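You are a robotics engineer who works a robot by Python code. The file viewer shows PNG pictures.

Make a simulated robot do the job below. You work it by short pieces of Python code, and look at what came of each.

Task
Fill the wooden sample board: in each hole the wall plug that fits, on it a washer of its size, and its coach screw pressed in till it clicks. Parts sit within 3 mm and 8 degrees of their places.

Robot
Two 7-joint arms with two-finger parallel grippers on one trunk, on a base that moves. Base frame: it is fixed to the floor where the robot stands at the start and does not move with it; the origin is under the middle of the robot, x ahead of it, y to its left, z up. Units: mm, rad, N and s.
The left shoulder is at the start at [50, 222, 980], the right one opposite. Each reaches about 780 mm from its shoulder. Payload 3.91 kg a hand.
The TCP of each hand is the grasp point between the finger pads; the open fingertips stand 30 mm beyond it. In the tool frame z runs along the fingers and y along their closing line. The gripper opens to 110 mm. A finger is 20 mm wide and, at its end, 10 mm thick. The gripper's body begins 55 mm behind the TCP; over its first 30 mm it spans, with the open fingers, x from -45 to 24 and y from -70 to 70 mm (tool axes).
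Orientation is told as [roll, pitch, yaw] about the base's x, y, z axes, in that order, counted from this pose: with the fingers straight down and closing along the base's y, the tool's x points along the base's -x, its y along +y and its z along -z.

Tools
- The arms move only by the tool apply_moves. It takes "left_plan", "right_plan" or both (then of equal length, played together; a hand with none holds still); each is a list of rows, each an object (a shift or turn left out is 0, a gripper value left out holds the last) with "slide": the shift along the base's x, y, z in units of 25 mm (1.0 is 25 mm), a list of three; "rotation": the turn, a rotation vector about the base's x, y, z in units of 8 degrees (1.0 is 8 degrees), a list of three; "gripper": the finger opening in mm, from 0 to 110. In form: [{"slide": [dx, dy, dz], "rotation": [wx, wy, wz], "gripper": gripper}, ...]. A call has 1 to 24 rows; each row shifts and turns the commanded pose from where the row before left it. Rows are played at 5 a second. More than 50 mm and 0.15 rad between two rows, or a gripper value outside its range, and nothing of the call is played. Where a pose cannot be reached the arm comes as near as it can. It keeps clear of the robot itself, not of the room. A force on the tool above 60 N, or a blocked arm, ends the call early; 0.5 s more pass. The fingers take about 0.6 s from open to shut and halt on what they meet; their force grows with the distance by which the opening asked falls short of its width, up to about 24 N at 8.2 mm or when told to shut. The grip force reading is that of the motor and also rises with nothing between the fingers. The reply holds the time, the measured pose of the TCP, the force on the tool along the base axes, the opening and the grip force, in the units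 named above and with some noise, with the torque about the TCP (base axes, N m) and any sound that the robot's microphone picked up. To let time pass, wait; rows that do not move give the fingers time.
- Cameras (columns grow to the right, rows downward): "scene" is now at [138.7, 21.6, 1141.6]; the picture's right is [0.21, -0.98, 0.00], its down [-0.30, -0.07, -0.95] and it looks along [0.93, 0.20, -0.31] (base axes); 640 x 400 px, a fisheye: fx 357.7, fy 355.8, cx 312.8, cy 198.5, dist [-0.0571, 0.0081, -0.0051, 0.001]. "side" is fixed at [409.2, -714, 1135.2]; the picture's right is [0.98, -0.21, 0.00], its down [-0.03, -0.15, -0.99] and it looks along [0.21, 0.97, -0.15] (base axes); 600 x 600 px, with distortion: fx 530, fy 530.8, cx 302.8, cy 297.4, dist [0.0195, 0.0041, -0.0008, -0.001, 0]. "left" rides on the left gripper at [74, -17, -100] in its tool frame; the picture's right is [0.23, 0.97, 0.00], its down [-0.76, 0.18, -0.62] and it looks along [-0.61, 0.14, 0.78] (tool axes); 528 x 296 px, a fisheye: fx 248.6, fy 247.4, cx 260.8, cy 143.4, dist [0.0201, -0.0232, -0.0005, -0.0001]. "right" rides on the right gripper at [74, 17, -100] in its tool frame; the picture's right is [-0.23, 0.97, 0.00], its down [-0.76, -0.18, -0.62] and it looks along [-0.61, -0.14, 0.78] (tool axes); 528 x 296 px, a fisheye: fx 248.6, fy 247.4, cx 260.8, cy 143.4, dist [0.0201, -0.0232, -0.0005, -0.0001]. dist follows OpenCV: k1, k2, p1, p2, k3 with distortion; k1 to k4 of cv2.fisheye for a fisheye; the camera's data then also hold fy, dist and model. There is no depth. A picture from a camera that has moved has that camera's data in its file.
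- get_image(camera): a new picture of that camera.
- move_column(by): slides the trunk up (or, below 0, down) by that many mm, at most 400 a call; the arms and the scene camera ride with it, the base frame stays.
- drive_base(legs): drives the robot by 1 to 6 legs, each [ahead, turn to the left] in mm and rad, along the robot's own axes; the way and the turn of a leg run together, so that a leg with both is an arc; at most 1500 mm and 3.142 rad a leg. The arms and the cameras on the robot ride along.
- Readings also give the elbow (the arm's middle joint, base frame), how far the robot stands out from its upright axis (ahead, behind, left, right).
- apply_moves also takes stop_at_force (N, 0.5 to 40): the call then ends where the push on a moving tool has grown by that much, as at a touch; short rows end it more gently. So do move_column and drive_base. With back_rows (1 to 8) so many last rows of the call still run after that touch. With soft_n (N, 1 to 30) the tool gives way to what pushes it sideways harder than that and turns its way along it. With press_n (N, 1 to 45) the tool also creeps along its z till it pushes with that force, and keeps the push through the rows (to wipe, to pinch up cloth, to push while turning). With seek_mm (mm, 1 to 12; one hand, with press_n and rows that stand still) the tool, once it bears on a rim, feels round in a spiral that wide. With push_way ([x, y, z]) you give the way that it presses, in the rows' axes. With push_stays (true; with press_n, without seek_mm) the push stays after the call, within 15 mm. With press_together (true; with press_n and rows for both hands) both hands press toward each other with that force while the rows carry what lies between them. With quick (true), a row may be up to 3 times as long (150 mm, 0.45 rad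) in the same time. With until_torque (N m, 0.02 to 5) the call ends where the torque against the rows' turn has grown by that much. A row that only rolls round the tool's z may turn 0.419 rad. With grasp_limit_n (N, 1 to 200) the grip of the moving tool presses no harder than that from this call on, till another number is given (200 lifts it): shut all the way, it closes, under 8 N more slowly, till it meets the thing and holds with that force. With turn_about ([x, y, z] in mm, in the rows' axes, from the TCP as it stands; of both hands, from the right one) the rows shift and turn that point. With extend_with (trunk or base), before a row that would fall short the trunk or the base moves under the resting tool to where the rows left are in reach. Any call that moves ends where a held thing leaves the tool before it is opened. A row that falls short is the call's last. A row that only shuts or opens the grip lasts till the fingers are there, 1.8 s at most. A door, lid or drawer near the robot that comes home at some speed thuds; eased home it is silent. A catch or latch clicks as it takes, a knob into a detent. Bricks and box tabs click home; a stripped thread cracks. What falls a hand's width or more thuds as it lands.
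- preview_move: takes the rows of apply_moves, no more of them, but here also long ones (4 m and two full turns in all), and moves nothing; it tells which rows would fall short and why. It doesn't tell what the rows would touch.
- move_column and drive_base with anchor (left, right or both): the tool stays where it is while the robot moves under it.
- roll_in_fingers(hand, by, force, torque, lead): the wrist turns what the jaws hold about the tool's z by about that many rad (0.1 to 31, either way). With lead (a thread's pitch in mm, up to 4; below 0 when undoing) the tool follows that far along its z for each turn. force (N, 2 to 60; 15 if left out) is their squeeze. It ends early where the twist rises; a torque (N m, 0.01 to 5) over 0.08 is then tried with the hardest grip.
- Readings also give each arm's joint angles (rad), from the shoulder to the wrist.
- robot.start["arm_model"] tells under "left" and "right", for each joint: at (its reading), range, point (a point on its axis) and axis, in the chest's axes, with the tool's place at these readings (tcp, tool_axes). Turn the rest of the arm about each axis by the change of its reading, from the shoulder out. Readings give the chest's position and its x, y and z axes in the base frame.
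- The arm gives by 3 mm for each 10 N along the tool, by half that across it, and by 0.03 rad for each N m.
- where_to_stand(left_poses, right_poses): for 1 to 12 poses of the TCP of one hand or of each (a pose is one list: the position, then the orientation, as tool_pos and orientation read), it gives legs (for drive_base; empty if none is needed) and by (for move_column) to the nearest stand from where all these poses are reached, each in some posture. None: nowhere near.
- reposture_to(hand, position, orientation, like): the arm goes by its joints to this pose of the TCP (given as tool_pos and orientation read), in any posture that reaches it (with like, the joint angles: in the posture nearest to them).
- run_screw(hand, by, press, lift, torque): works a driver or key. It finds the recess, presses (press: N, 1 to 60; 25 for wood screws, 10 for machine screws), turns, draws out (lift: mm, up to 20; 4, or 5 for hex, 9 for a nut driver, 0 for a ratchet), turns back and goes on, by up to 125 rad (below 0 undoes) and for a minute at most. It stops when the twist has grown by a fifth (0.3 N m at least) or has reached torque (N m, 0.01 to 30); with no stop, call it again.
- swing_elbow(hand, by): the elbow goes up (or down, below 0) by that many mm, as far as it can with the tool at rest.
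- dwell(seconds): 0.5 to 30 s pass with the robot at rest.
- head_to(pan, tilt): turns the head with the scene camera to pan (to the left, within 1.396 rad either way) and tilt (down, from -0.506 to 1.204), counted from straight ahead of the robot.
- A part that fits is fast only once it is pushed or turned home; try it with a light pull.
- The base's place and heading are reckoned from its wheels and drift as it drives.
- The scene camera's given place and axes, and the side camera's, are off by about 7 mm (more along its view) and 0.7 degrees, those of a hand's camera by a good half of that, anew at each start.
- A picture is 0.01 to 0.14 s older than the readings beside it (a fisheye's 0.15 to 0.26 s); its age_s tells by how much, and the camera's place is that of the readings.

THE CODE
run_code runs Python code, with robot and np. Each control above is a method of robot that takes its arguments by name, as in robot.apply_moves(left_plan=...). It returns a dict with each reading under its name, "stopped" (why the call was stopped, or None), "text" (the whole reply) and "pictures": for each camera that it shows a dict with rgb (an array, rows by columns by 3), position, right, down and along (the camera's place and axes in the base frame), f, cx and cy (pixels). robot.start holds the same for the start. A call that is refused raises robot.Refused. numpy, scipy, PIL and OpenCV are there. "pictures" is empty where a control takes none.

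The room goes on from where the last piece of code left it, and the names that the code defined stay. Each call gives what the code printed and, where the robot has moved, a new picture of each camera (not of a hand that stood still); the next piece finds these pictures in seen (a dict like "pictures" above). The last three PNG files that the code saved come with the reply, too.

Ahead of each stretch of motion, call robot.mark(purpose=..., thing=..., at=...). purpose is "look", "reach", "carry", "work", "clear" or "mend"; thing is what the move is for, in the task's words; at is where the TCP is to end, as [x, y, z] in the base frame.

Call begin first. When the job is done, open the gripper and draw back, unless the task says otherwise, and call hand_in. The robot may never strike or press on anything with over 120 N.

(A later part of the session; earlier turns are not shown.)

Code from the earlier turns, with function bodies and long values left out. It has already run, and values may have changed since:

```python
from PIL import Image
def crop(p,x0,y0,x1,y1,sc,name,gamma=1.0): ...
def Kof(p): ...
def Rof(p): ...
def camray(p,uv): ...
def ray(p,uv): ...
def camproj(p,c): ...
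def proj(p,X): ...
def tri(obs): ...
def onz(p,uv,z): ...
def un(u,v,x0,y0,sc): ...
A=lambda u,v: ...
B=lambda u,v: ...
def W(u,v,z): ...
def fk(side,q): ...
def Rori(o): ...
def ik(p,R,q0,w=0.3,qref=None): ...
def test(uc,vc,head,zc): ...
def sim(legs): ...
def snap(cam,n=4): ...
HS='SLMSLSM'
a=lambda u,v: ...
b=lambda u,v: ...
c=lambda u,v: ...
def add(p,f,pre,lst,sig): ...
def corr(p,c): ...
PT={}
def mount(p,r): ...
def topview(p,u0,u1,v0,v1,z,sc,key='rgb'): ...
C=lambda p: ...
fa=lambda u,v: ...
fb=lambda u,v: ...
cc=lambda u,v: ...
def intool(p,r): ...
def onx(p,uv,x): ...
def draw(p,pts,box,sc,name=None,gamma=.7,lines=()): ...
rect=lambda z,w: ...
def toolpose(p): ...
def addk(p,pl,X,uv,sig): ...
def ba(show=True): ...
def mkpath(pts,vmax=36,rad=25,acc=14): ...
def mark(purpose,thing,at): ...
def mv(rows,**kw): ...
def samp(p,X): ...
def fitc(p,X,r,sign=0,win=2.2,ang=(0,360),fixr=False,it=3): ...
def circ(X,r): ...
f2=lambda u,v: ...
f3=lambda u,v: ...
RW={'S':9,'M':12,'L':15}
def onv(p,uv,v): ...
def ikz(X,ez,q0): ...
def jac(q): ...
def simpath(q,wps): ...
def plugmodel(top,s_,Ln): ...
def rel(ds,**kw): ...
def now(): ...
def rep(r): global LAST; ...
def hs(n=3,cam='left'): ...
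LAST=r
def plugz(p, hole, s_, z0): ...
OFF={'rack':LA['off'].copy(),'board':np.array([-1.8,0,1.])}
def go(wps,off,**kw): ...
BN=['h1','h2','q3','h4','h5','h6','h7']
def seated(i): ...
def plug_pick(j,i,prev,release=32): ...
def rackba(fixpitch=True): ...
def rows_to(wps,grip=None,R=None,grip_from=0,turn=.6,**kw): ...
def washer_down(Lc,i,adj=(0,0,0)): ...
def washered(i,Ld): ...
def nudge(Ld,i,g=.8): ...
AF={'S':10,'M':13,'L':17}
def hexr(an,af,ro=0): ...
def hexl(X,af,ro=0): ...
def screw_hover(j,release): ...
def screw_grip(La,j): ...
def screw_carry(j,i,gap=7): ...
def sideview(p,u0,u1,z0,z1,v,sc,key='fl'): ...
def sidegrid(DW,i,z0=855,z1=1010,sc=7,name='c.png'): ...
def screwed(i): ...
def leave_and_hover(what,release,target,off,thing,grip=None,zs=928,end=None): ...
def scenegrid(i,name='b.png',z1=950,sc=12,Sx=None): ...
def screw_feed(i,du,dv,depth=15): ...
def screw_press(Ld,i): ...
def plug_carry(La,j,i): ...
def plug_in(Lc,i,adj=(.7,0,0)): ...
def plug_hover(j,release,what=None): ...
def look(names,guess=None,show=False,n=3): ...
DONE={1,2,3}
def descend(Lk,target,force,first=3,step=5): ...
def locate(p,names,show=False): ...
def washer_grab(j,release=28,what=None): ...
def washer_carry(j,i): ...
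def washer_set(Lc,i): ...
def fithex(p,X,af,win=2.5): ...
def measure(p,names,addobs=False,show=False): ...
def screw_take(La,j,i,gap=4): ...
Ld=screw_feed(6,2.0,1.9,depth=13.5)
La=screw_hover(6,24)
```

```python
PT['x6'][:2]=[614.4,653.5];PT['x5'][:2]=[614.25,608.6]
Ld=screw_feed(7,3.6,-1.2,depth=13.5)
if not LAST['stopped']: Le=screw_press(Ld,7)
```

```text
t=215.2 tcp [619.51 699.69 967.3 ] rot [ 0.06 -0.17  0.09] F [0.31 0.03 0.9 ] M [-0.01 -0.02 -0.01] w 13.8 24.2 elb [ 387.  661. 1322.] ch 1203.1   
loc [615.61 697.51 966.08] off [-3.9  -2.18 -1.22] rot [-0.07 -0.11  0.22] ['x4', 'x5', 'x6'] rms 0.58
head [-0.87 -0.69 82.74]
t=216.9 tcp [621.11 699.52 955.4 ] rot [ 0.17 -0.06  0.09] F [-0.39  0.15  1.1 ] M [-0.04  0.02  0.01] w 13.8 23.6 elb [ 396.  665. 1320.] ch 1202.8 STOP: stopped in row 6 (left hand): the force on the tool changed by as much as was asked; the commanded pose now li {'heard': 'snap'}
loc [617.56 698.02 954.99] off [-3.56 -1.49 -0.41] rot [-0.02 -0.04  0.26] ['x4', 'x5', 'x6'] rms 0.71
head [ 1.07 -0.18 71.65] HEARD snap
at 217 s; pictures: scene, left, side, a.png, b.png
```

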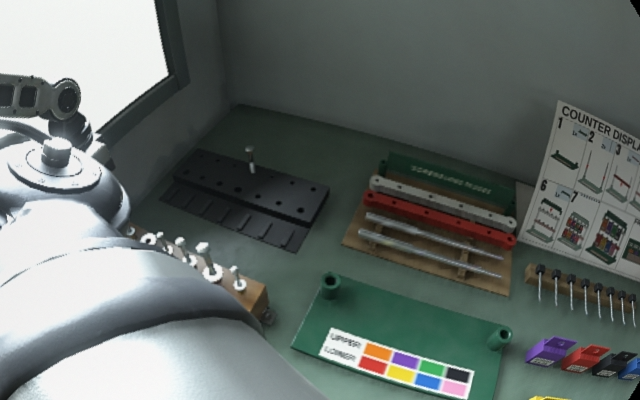

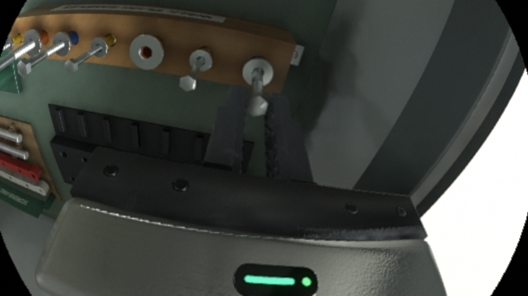

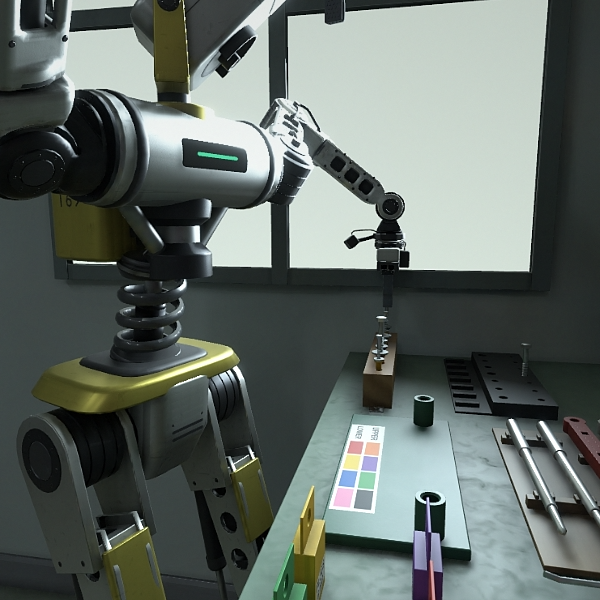

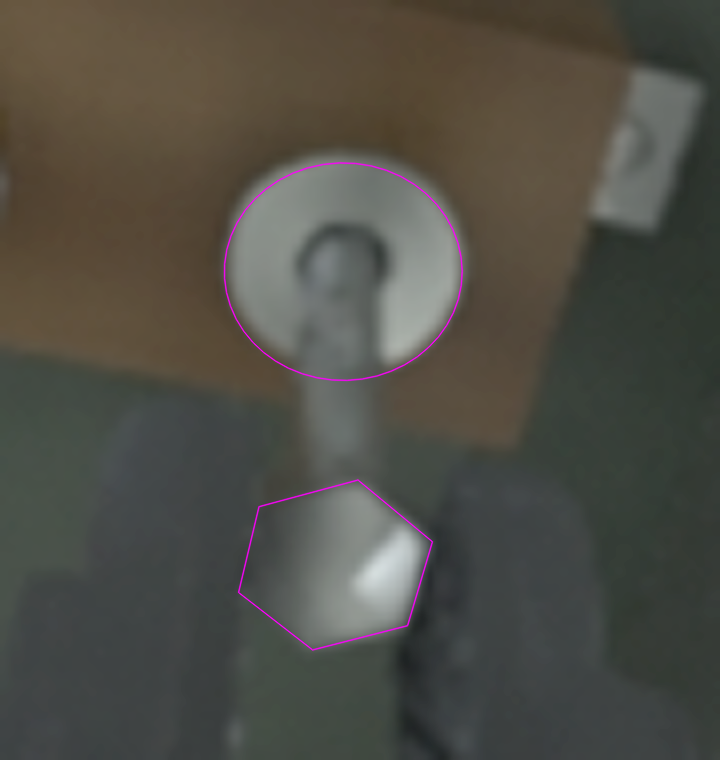

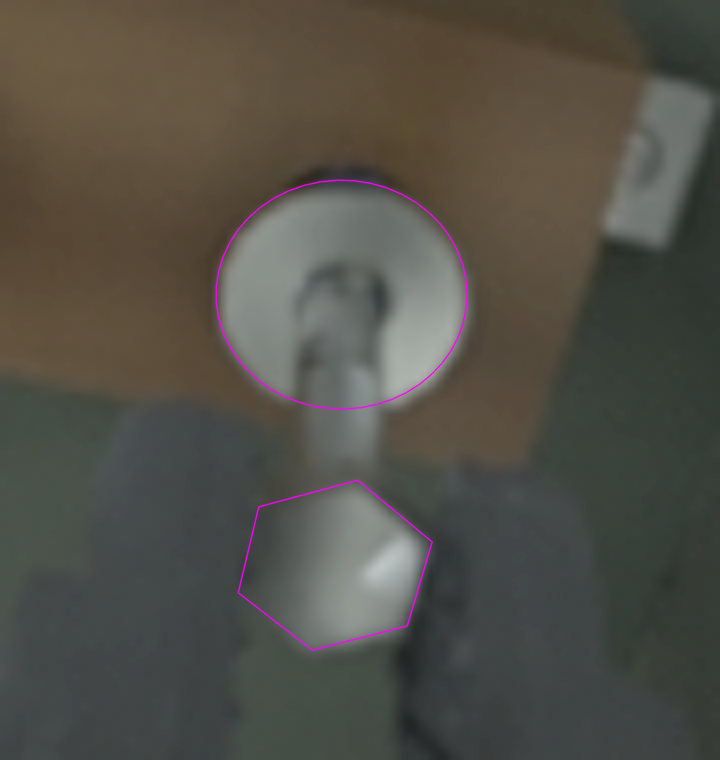

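```python
screwed(7);DONE.add(7);PT['x7'][0]=614.9
OFF['rack']=np.array([-3.,-1.8,.2])
La=screw_hover(4,28)
OFF['board']=np.array([-2.3,0,-.5])
Lc=screw_take(La,4,5,4)
```

```text
t=220.3 tcp [887.01 559.83 927.2 ] rot [-0.11  0.23 -0.02] F [-0.22 -0.75 -0.9 ] M [ 0.02 -0.01  0.01] w 30.8 0.0 elb [ 611.  639. 1166.] ch 1203.0   
loc [883.64 558.18 925.98] off [-3.36 -1.65 -1.22] rot [-0.12  0.17  0.2 ] ['e7', 'e6', 'e5', 's4', 'f1', 'f2', 'f3', 'f5', 'f7', 'f6'] rms 0.62
e7 [826.92 693.28 825.62] [-0.04 -0.12  0.  ] 7.84 0.12 True
e6 [826.57 648.48 825.4 ] [-0.03  0.08  0.  ] 5.55 0.08 True
e5 [826.22 603.41 825.18] [-0.02  0.01  0.  ] 6.89 0.07 True
s4 [884.66 557.75 885.5 ] [ 0.07 -0.05  0.  ] 8.47 0.09 True
f1 [883.71 422.75 824.3 ] [ 0.11 -0.05  0.  ] 5.08 0.17 True
f2 [883.94 467.71 824.52] [ 0.01 -0.09  0.  ] 4.14 0.08 True
f3 [884.05 512.96 824.74] [-0.21  0.16  0.  ] 3.26 0.12 True
f5 [884.75 602.93 825.18] [-0.17  0.13  0.  ] 3.31 0.21 True
f7 [885.69 692.65 825.62] [ 0.11 -0.15  0.  ] 3.14 0.08 True
f6 [885.45 647.88 825.4 ] [0.2  0.08 0.  ] 4.25 0.07 True
t=221.7 tcp [887.73 559.16 909.5 ] rot [-0.4   0.11  0.03] F [ 1.57  0.14 -0.2 ] M [ 0.01 -0.01 -0.04] w 18.4 23.9 elb [ 615.  637. 1155.] ch 1203.0   
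loc [885.36 558.83 909.89] off [-2.38 -0.34  0.39] rot [-0.39  0.06  0.2 ] ['e7', 'e6', 'e5', 'f1', 'f2', 'f3', 'f5', 'f7', 'f6'] rms 0.49
held [ -0.77  -1.03 -24.39]
t=224.6 tcp [616.43 609.53 995.5 ] rot [-0.4  -0.    0.03] F [ 0.55  0.24 -0.4 ] M [0.03 0.01 0.01] w 18.4 24.0 elb [ 368.  658. 1322.] ch 1203.0   
loc [616.02 609.52 993.51] off [-0.4  -0.   -1.99] rot [-0.72 -0.02  0.19] ['x2', 'x3', 'x4', 'x6', 'x7'] rms 0.71
x2 [612.4  474.14 882.  ] [0.   0.14 0.  ] 15.01 0.17 True
x3 [612.86 518.8  882.  ] [-0.04 -0.1   0.  ] 11.93 0.17 True
x4 [613.99 563.61 882.  ] [-0.01 -0.09  0.  ] 9.03 0.13 True
x6 [614.29 653.44 882.  ] [-0.11 -0.06  0.  ] 8.85 0.08 True
x7 [615.05 698.12 882.  ] [0.15 0.22 0.  ] 11.76 0.12 True
err [ 1.01  0.62 87.12]
washer [-0.15 -0.22  0.  ] (np.float64(14.740308913238279), np.float64(0.10318851216326408)) hole [-0.18 -0.13  0.  ] 0.10101980993434223 | x-q [-0.1   0.05  3.  ] head-q [ 0.91  0.67 90.12]
at 225 s; pictures: scene, left, side, a.png, b.png, c.png
```

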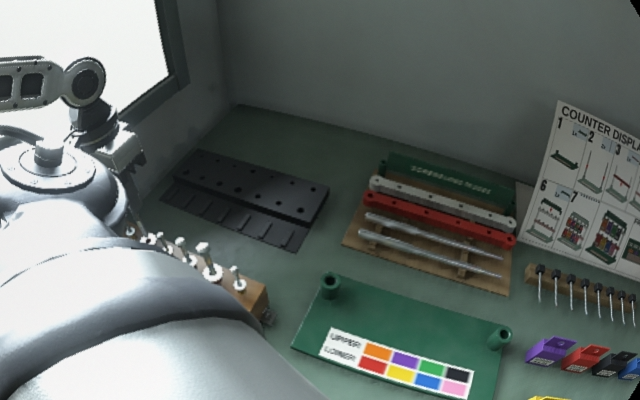

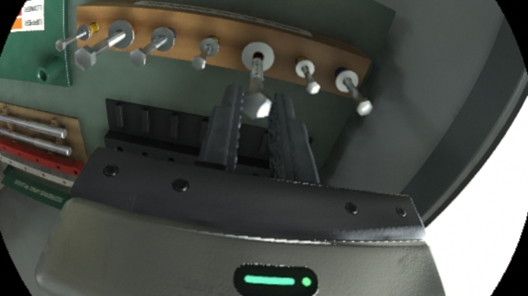

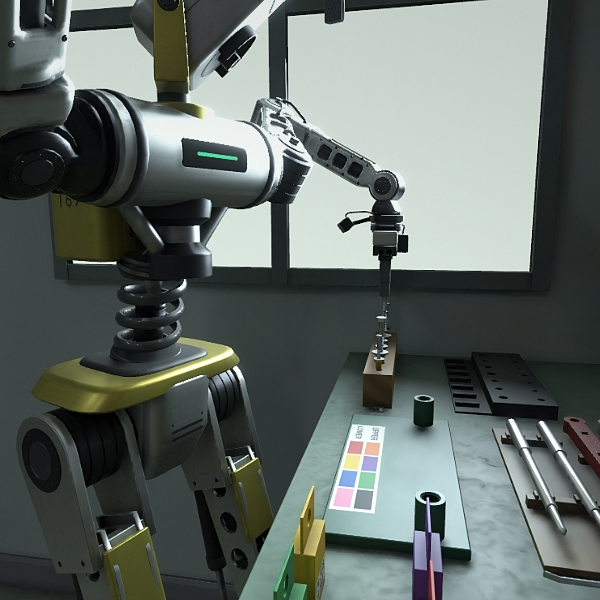

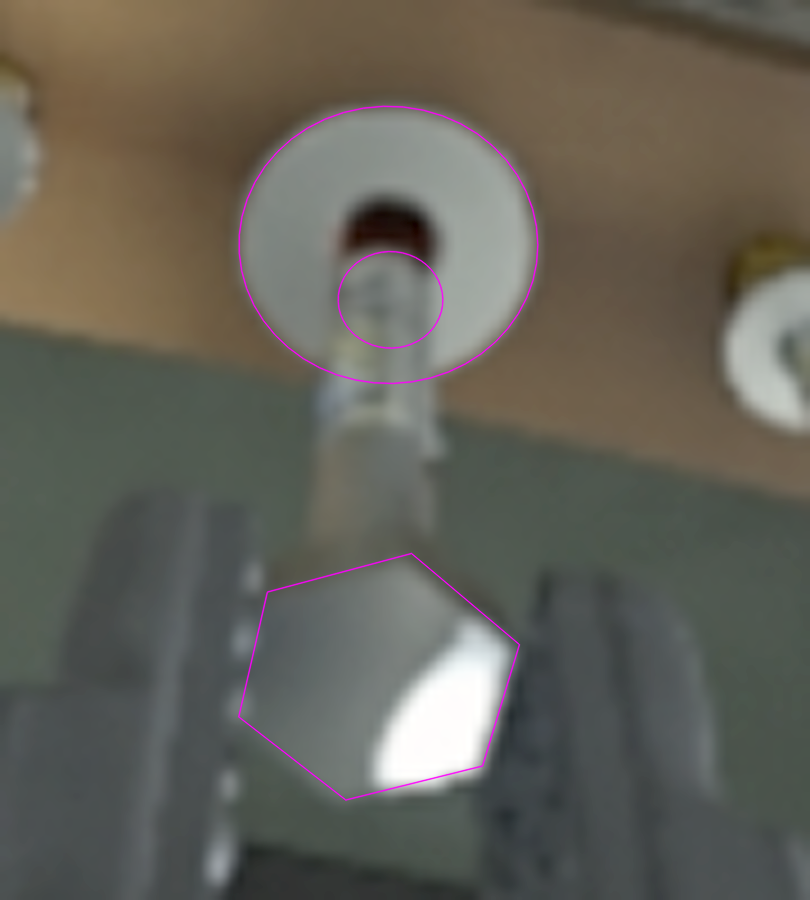

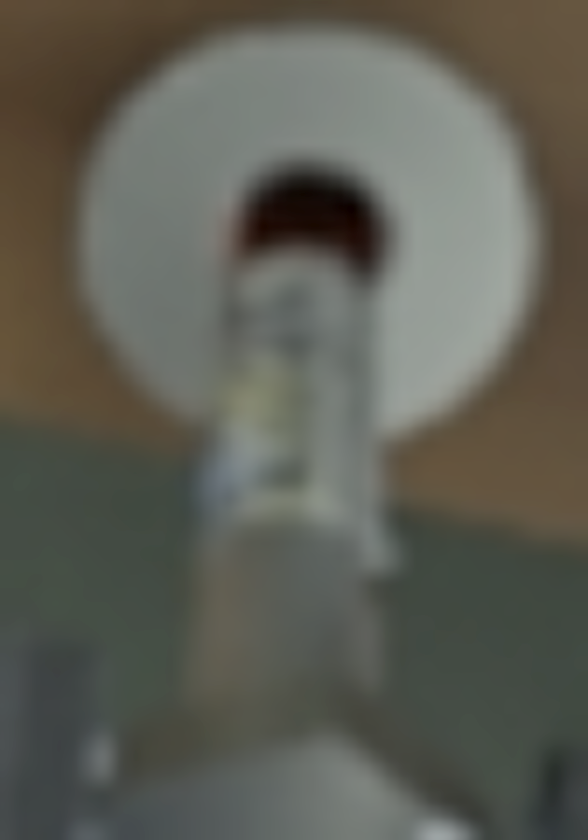

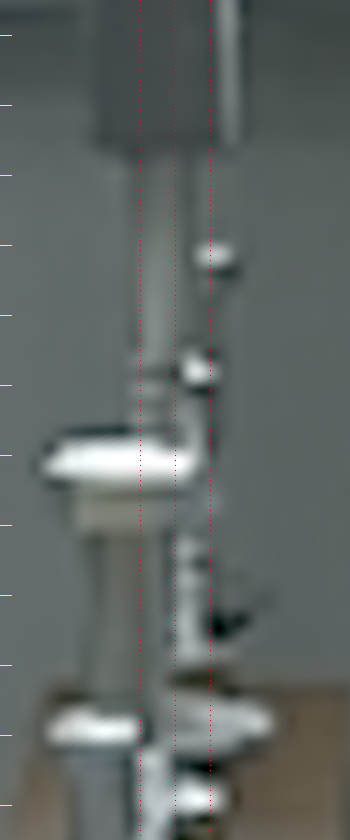

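```python
Ld=screw_feed(5,.9,.2,depth=12.5)
if not LAST['stopped']: Le=screw_press(Ld,5)
```

```text
t=226.0 tcp [617.32 609.48 981.9 ] rot [-0.4   0.11  0.03] F [ 0.26  0.66 -0.4 ] M [ 0.01 -0.03 -0.02] w 18.4 23.6 elb [ 376.  659. 1319.] ch 1203.0   
loc [614.25 610.7  980.61] off [-3.07  1.22 -1.29] rot [-0.83  0.15  0.19] ['x2', 'x3', 'x4', 'x6', 'x7'] rms 0.88
head [-0.73  2.1  95.22]
t=227.9 tcp [619.46 609.32 969.4 ] rot [-0.17 -0.    0.03] F [ 0.16 -0.37 -1.  ] M [-0.01 -0.03  0.  ] w 18.4 24.0 elb [ 387.  663. 1317.] ch 1202.8 STOP: stopped in row 7 (left hand): the force on the tool changed by as much as was asked; the commanded pose now li {'heard': 'snap'}
loc [616.26 609.11 967.44] off [-3.2  -0.21 -1.96] rot [-0.6   0.08  0.19] ['x2', 'x3', 'x4', 'x6', 'x7'] rms 0.74
head [ 1.28  0.51 82.05] HEARD snap
at 228 s; pictures: scene, left, side, a.png, b.png
```

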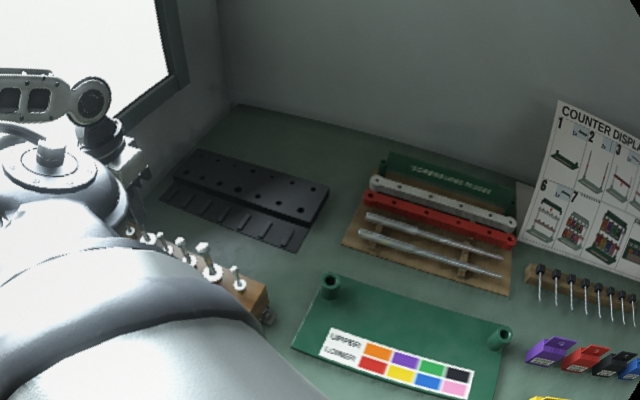

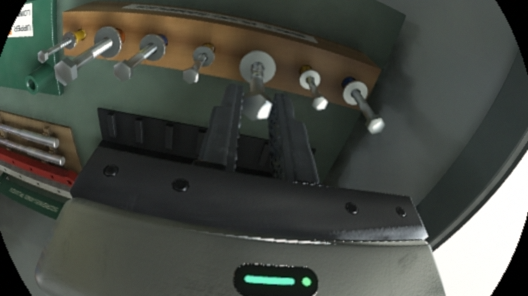

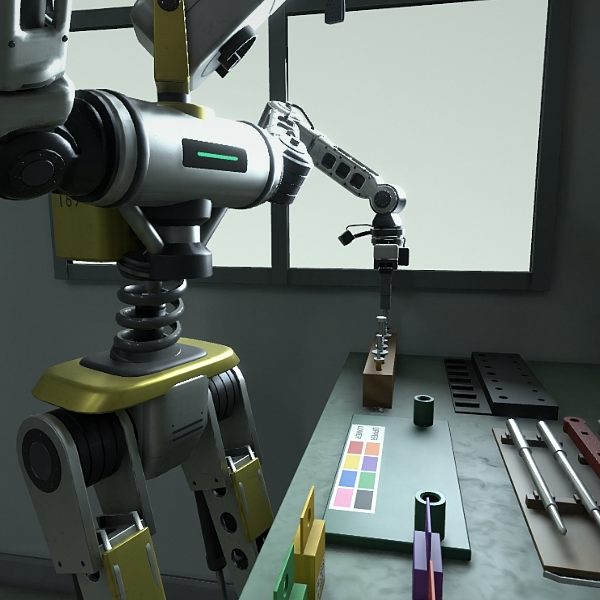

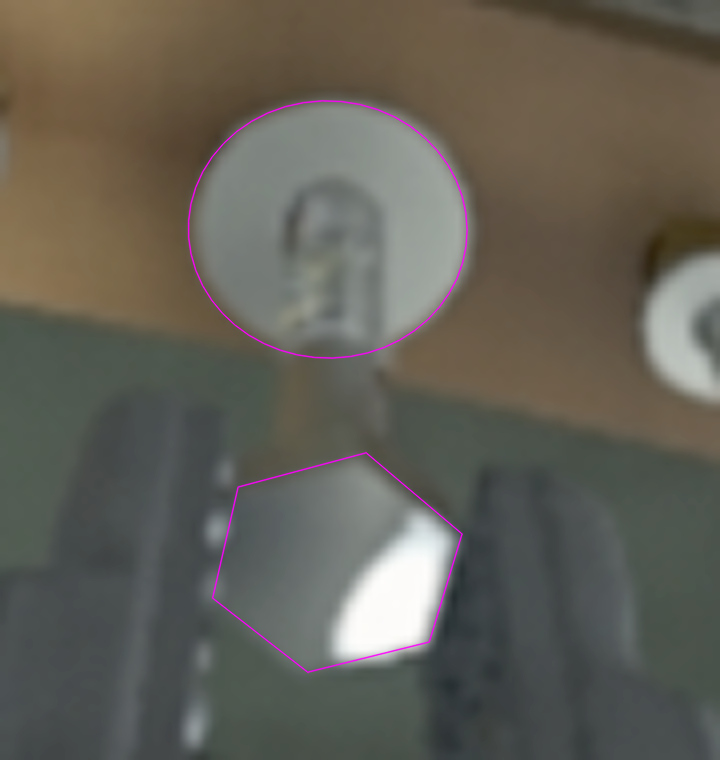

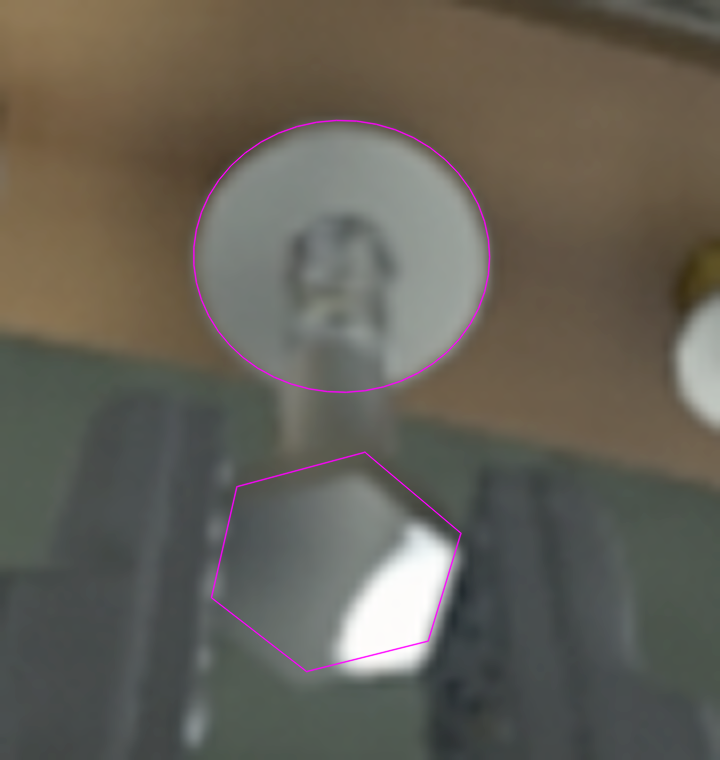

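```python
screwed(5);t0,_=now();end=np.array([635,570,1070.])
mark('clear','wooden sample board',end)
rows=[{'gripper':34}]+rows_to([t0+[0,0,45],end],grip=80,grip_from=3)
print(robot.preview_move(left_plan=rows)['text'])
r=mv(rows)
LF=hs(8);LF['guess']=np.array([-1,0,-1.]);locate(LF,BN,True)
HZ={'S':61.5,'M':72,'L':83}
ln=[hexl(PT[f'h{i}']+[0,0,HZ[HS[i-1]]],AF[HS[i-1]]) for i in range(1,8)]+[circ(PT[f'h{i}']+[0,0,21],RW[HS[i-1]]) for i in range(1,8)]
a_=draw(LF['loc'],[],(120,0,400,100),5);b_=draw(LF['loc'],[],(120,0,400,100),5,lines=ln)
Image.fromarray(np.vstack([a_,b_])).save('a.png')
draw(Le['loc'],[],(30,0,410,150),3.6,'b.png',lines=ln)
DW=hs(6,'side');crop(DW,340,295,430,420,8,'c.png',.7)
```

```text
every row is in reach
t=230.0 tcp [ 636.08  569.   1070.2 ] rot [-0.06 -0.06 -0.08] F [ 0.62 -0.93  0.2 ] M [ 0.    0.04 -0.01] w 79.3 0.1 elb [ 367.  655. 1331.] ch 1203.3   
loc [ 632.6   570.06 1065.84] off [-3.48  1.05 -4.36] rot [-0.21  0.18  0.11] ['x3', 'x4', 'x5', 'x6', 'x7'] rms 0.95
x1 [613.09 427.4  882.  ] [-0.01 -0.    0.  ] 8.23 0.18 False
x2 [613.08 473.73 882.  ] [ 0.68 -0.27  0.  ] 14.13 0.23 False
x3 [612.91 518.82 882.  ] [ 0.01 -0.08  0.  ] 11.57 0.23 True
x4 [613.98 563.66 882.  ] [-0.02 -0.04  0.  ] 8.93 0.25 True
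x5 [613.91 608.3  882.  ] [-0.  0.  0.] 14.65 0.1 True
x6 [614.29 653.42 882.  ] [-0.11 -0.08  0.  ] 8.9 0.09 True
x7 [615.13 698.18 882.  ] [0.23 0.28 0.  ] 11.87 0.17 True
at 230 s; pictures: scene, left, side, a.png, b.png, c.png
```

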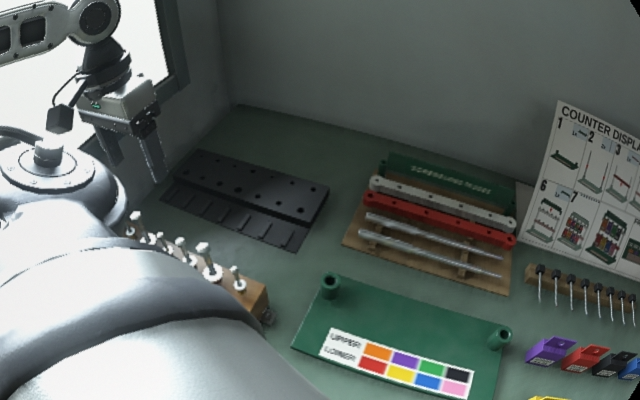

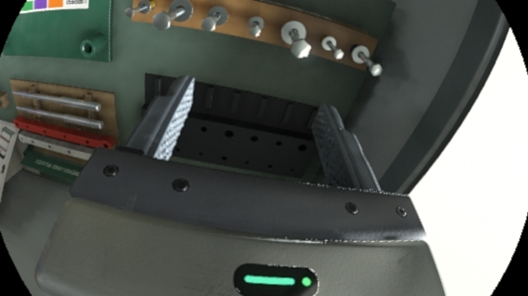

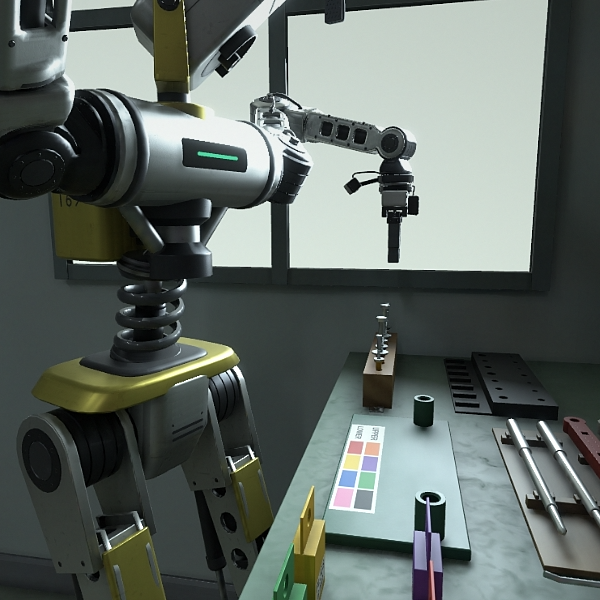

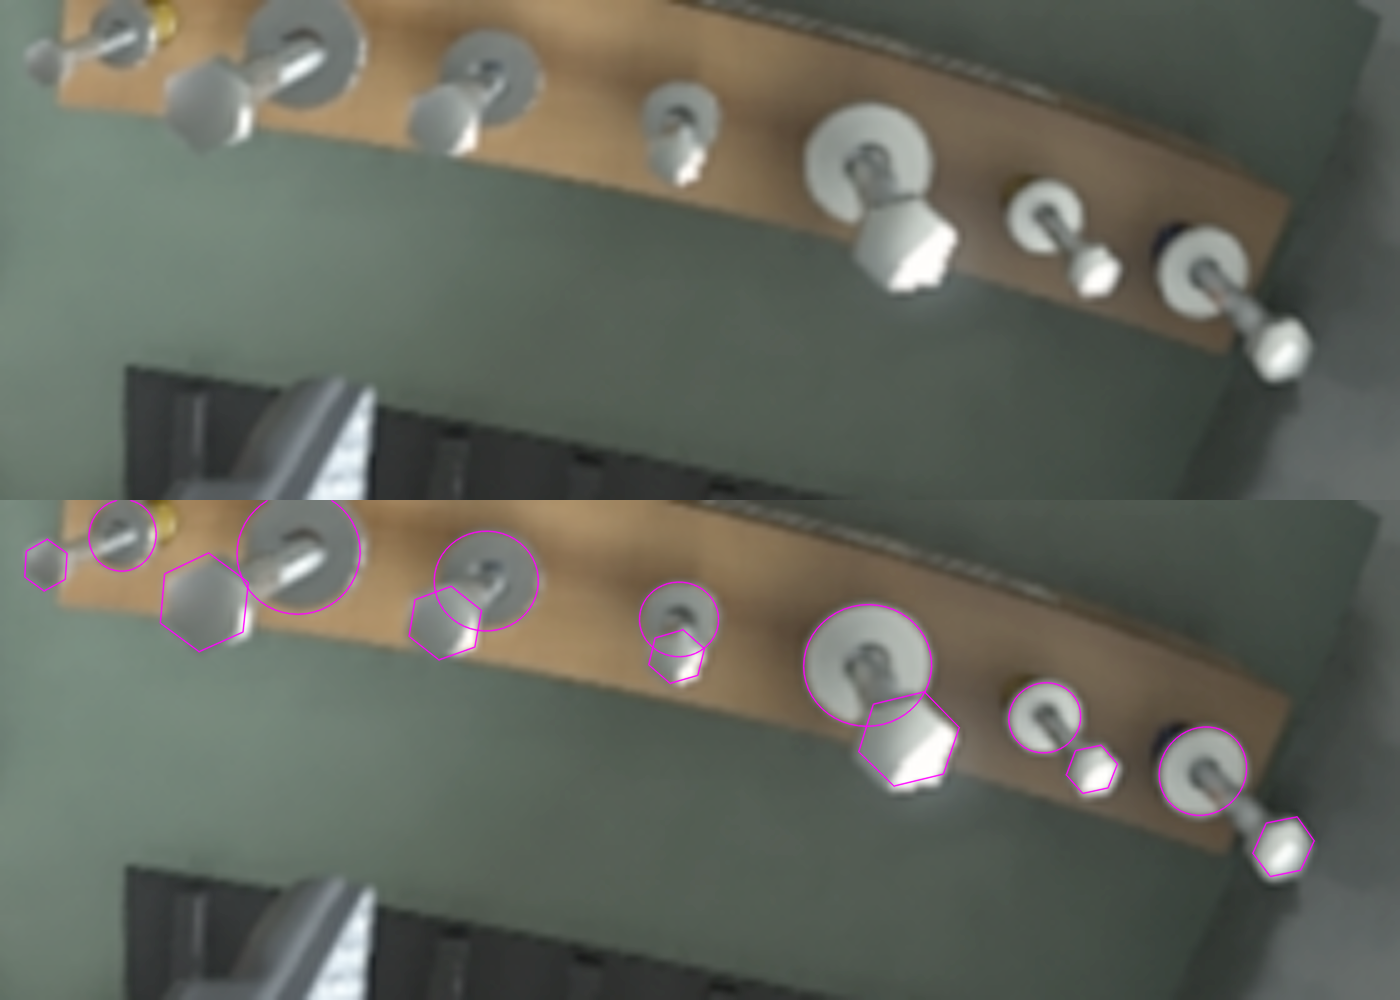

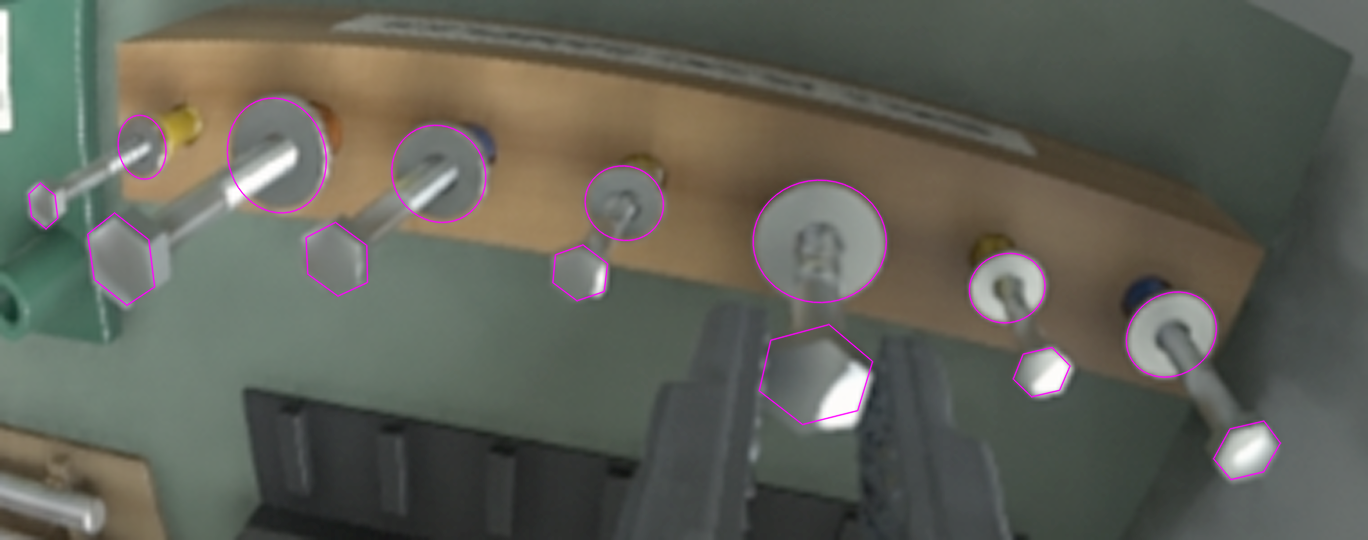

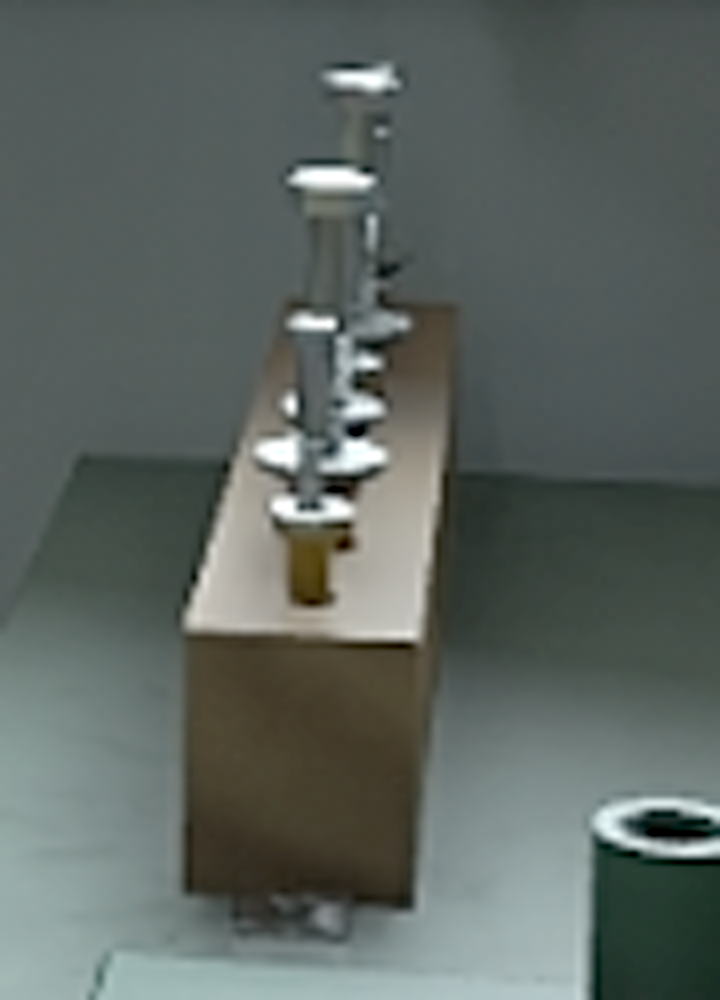

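Request:
hand_in()

```text
Handed in.
```

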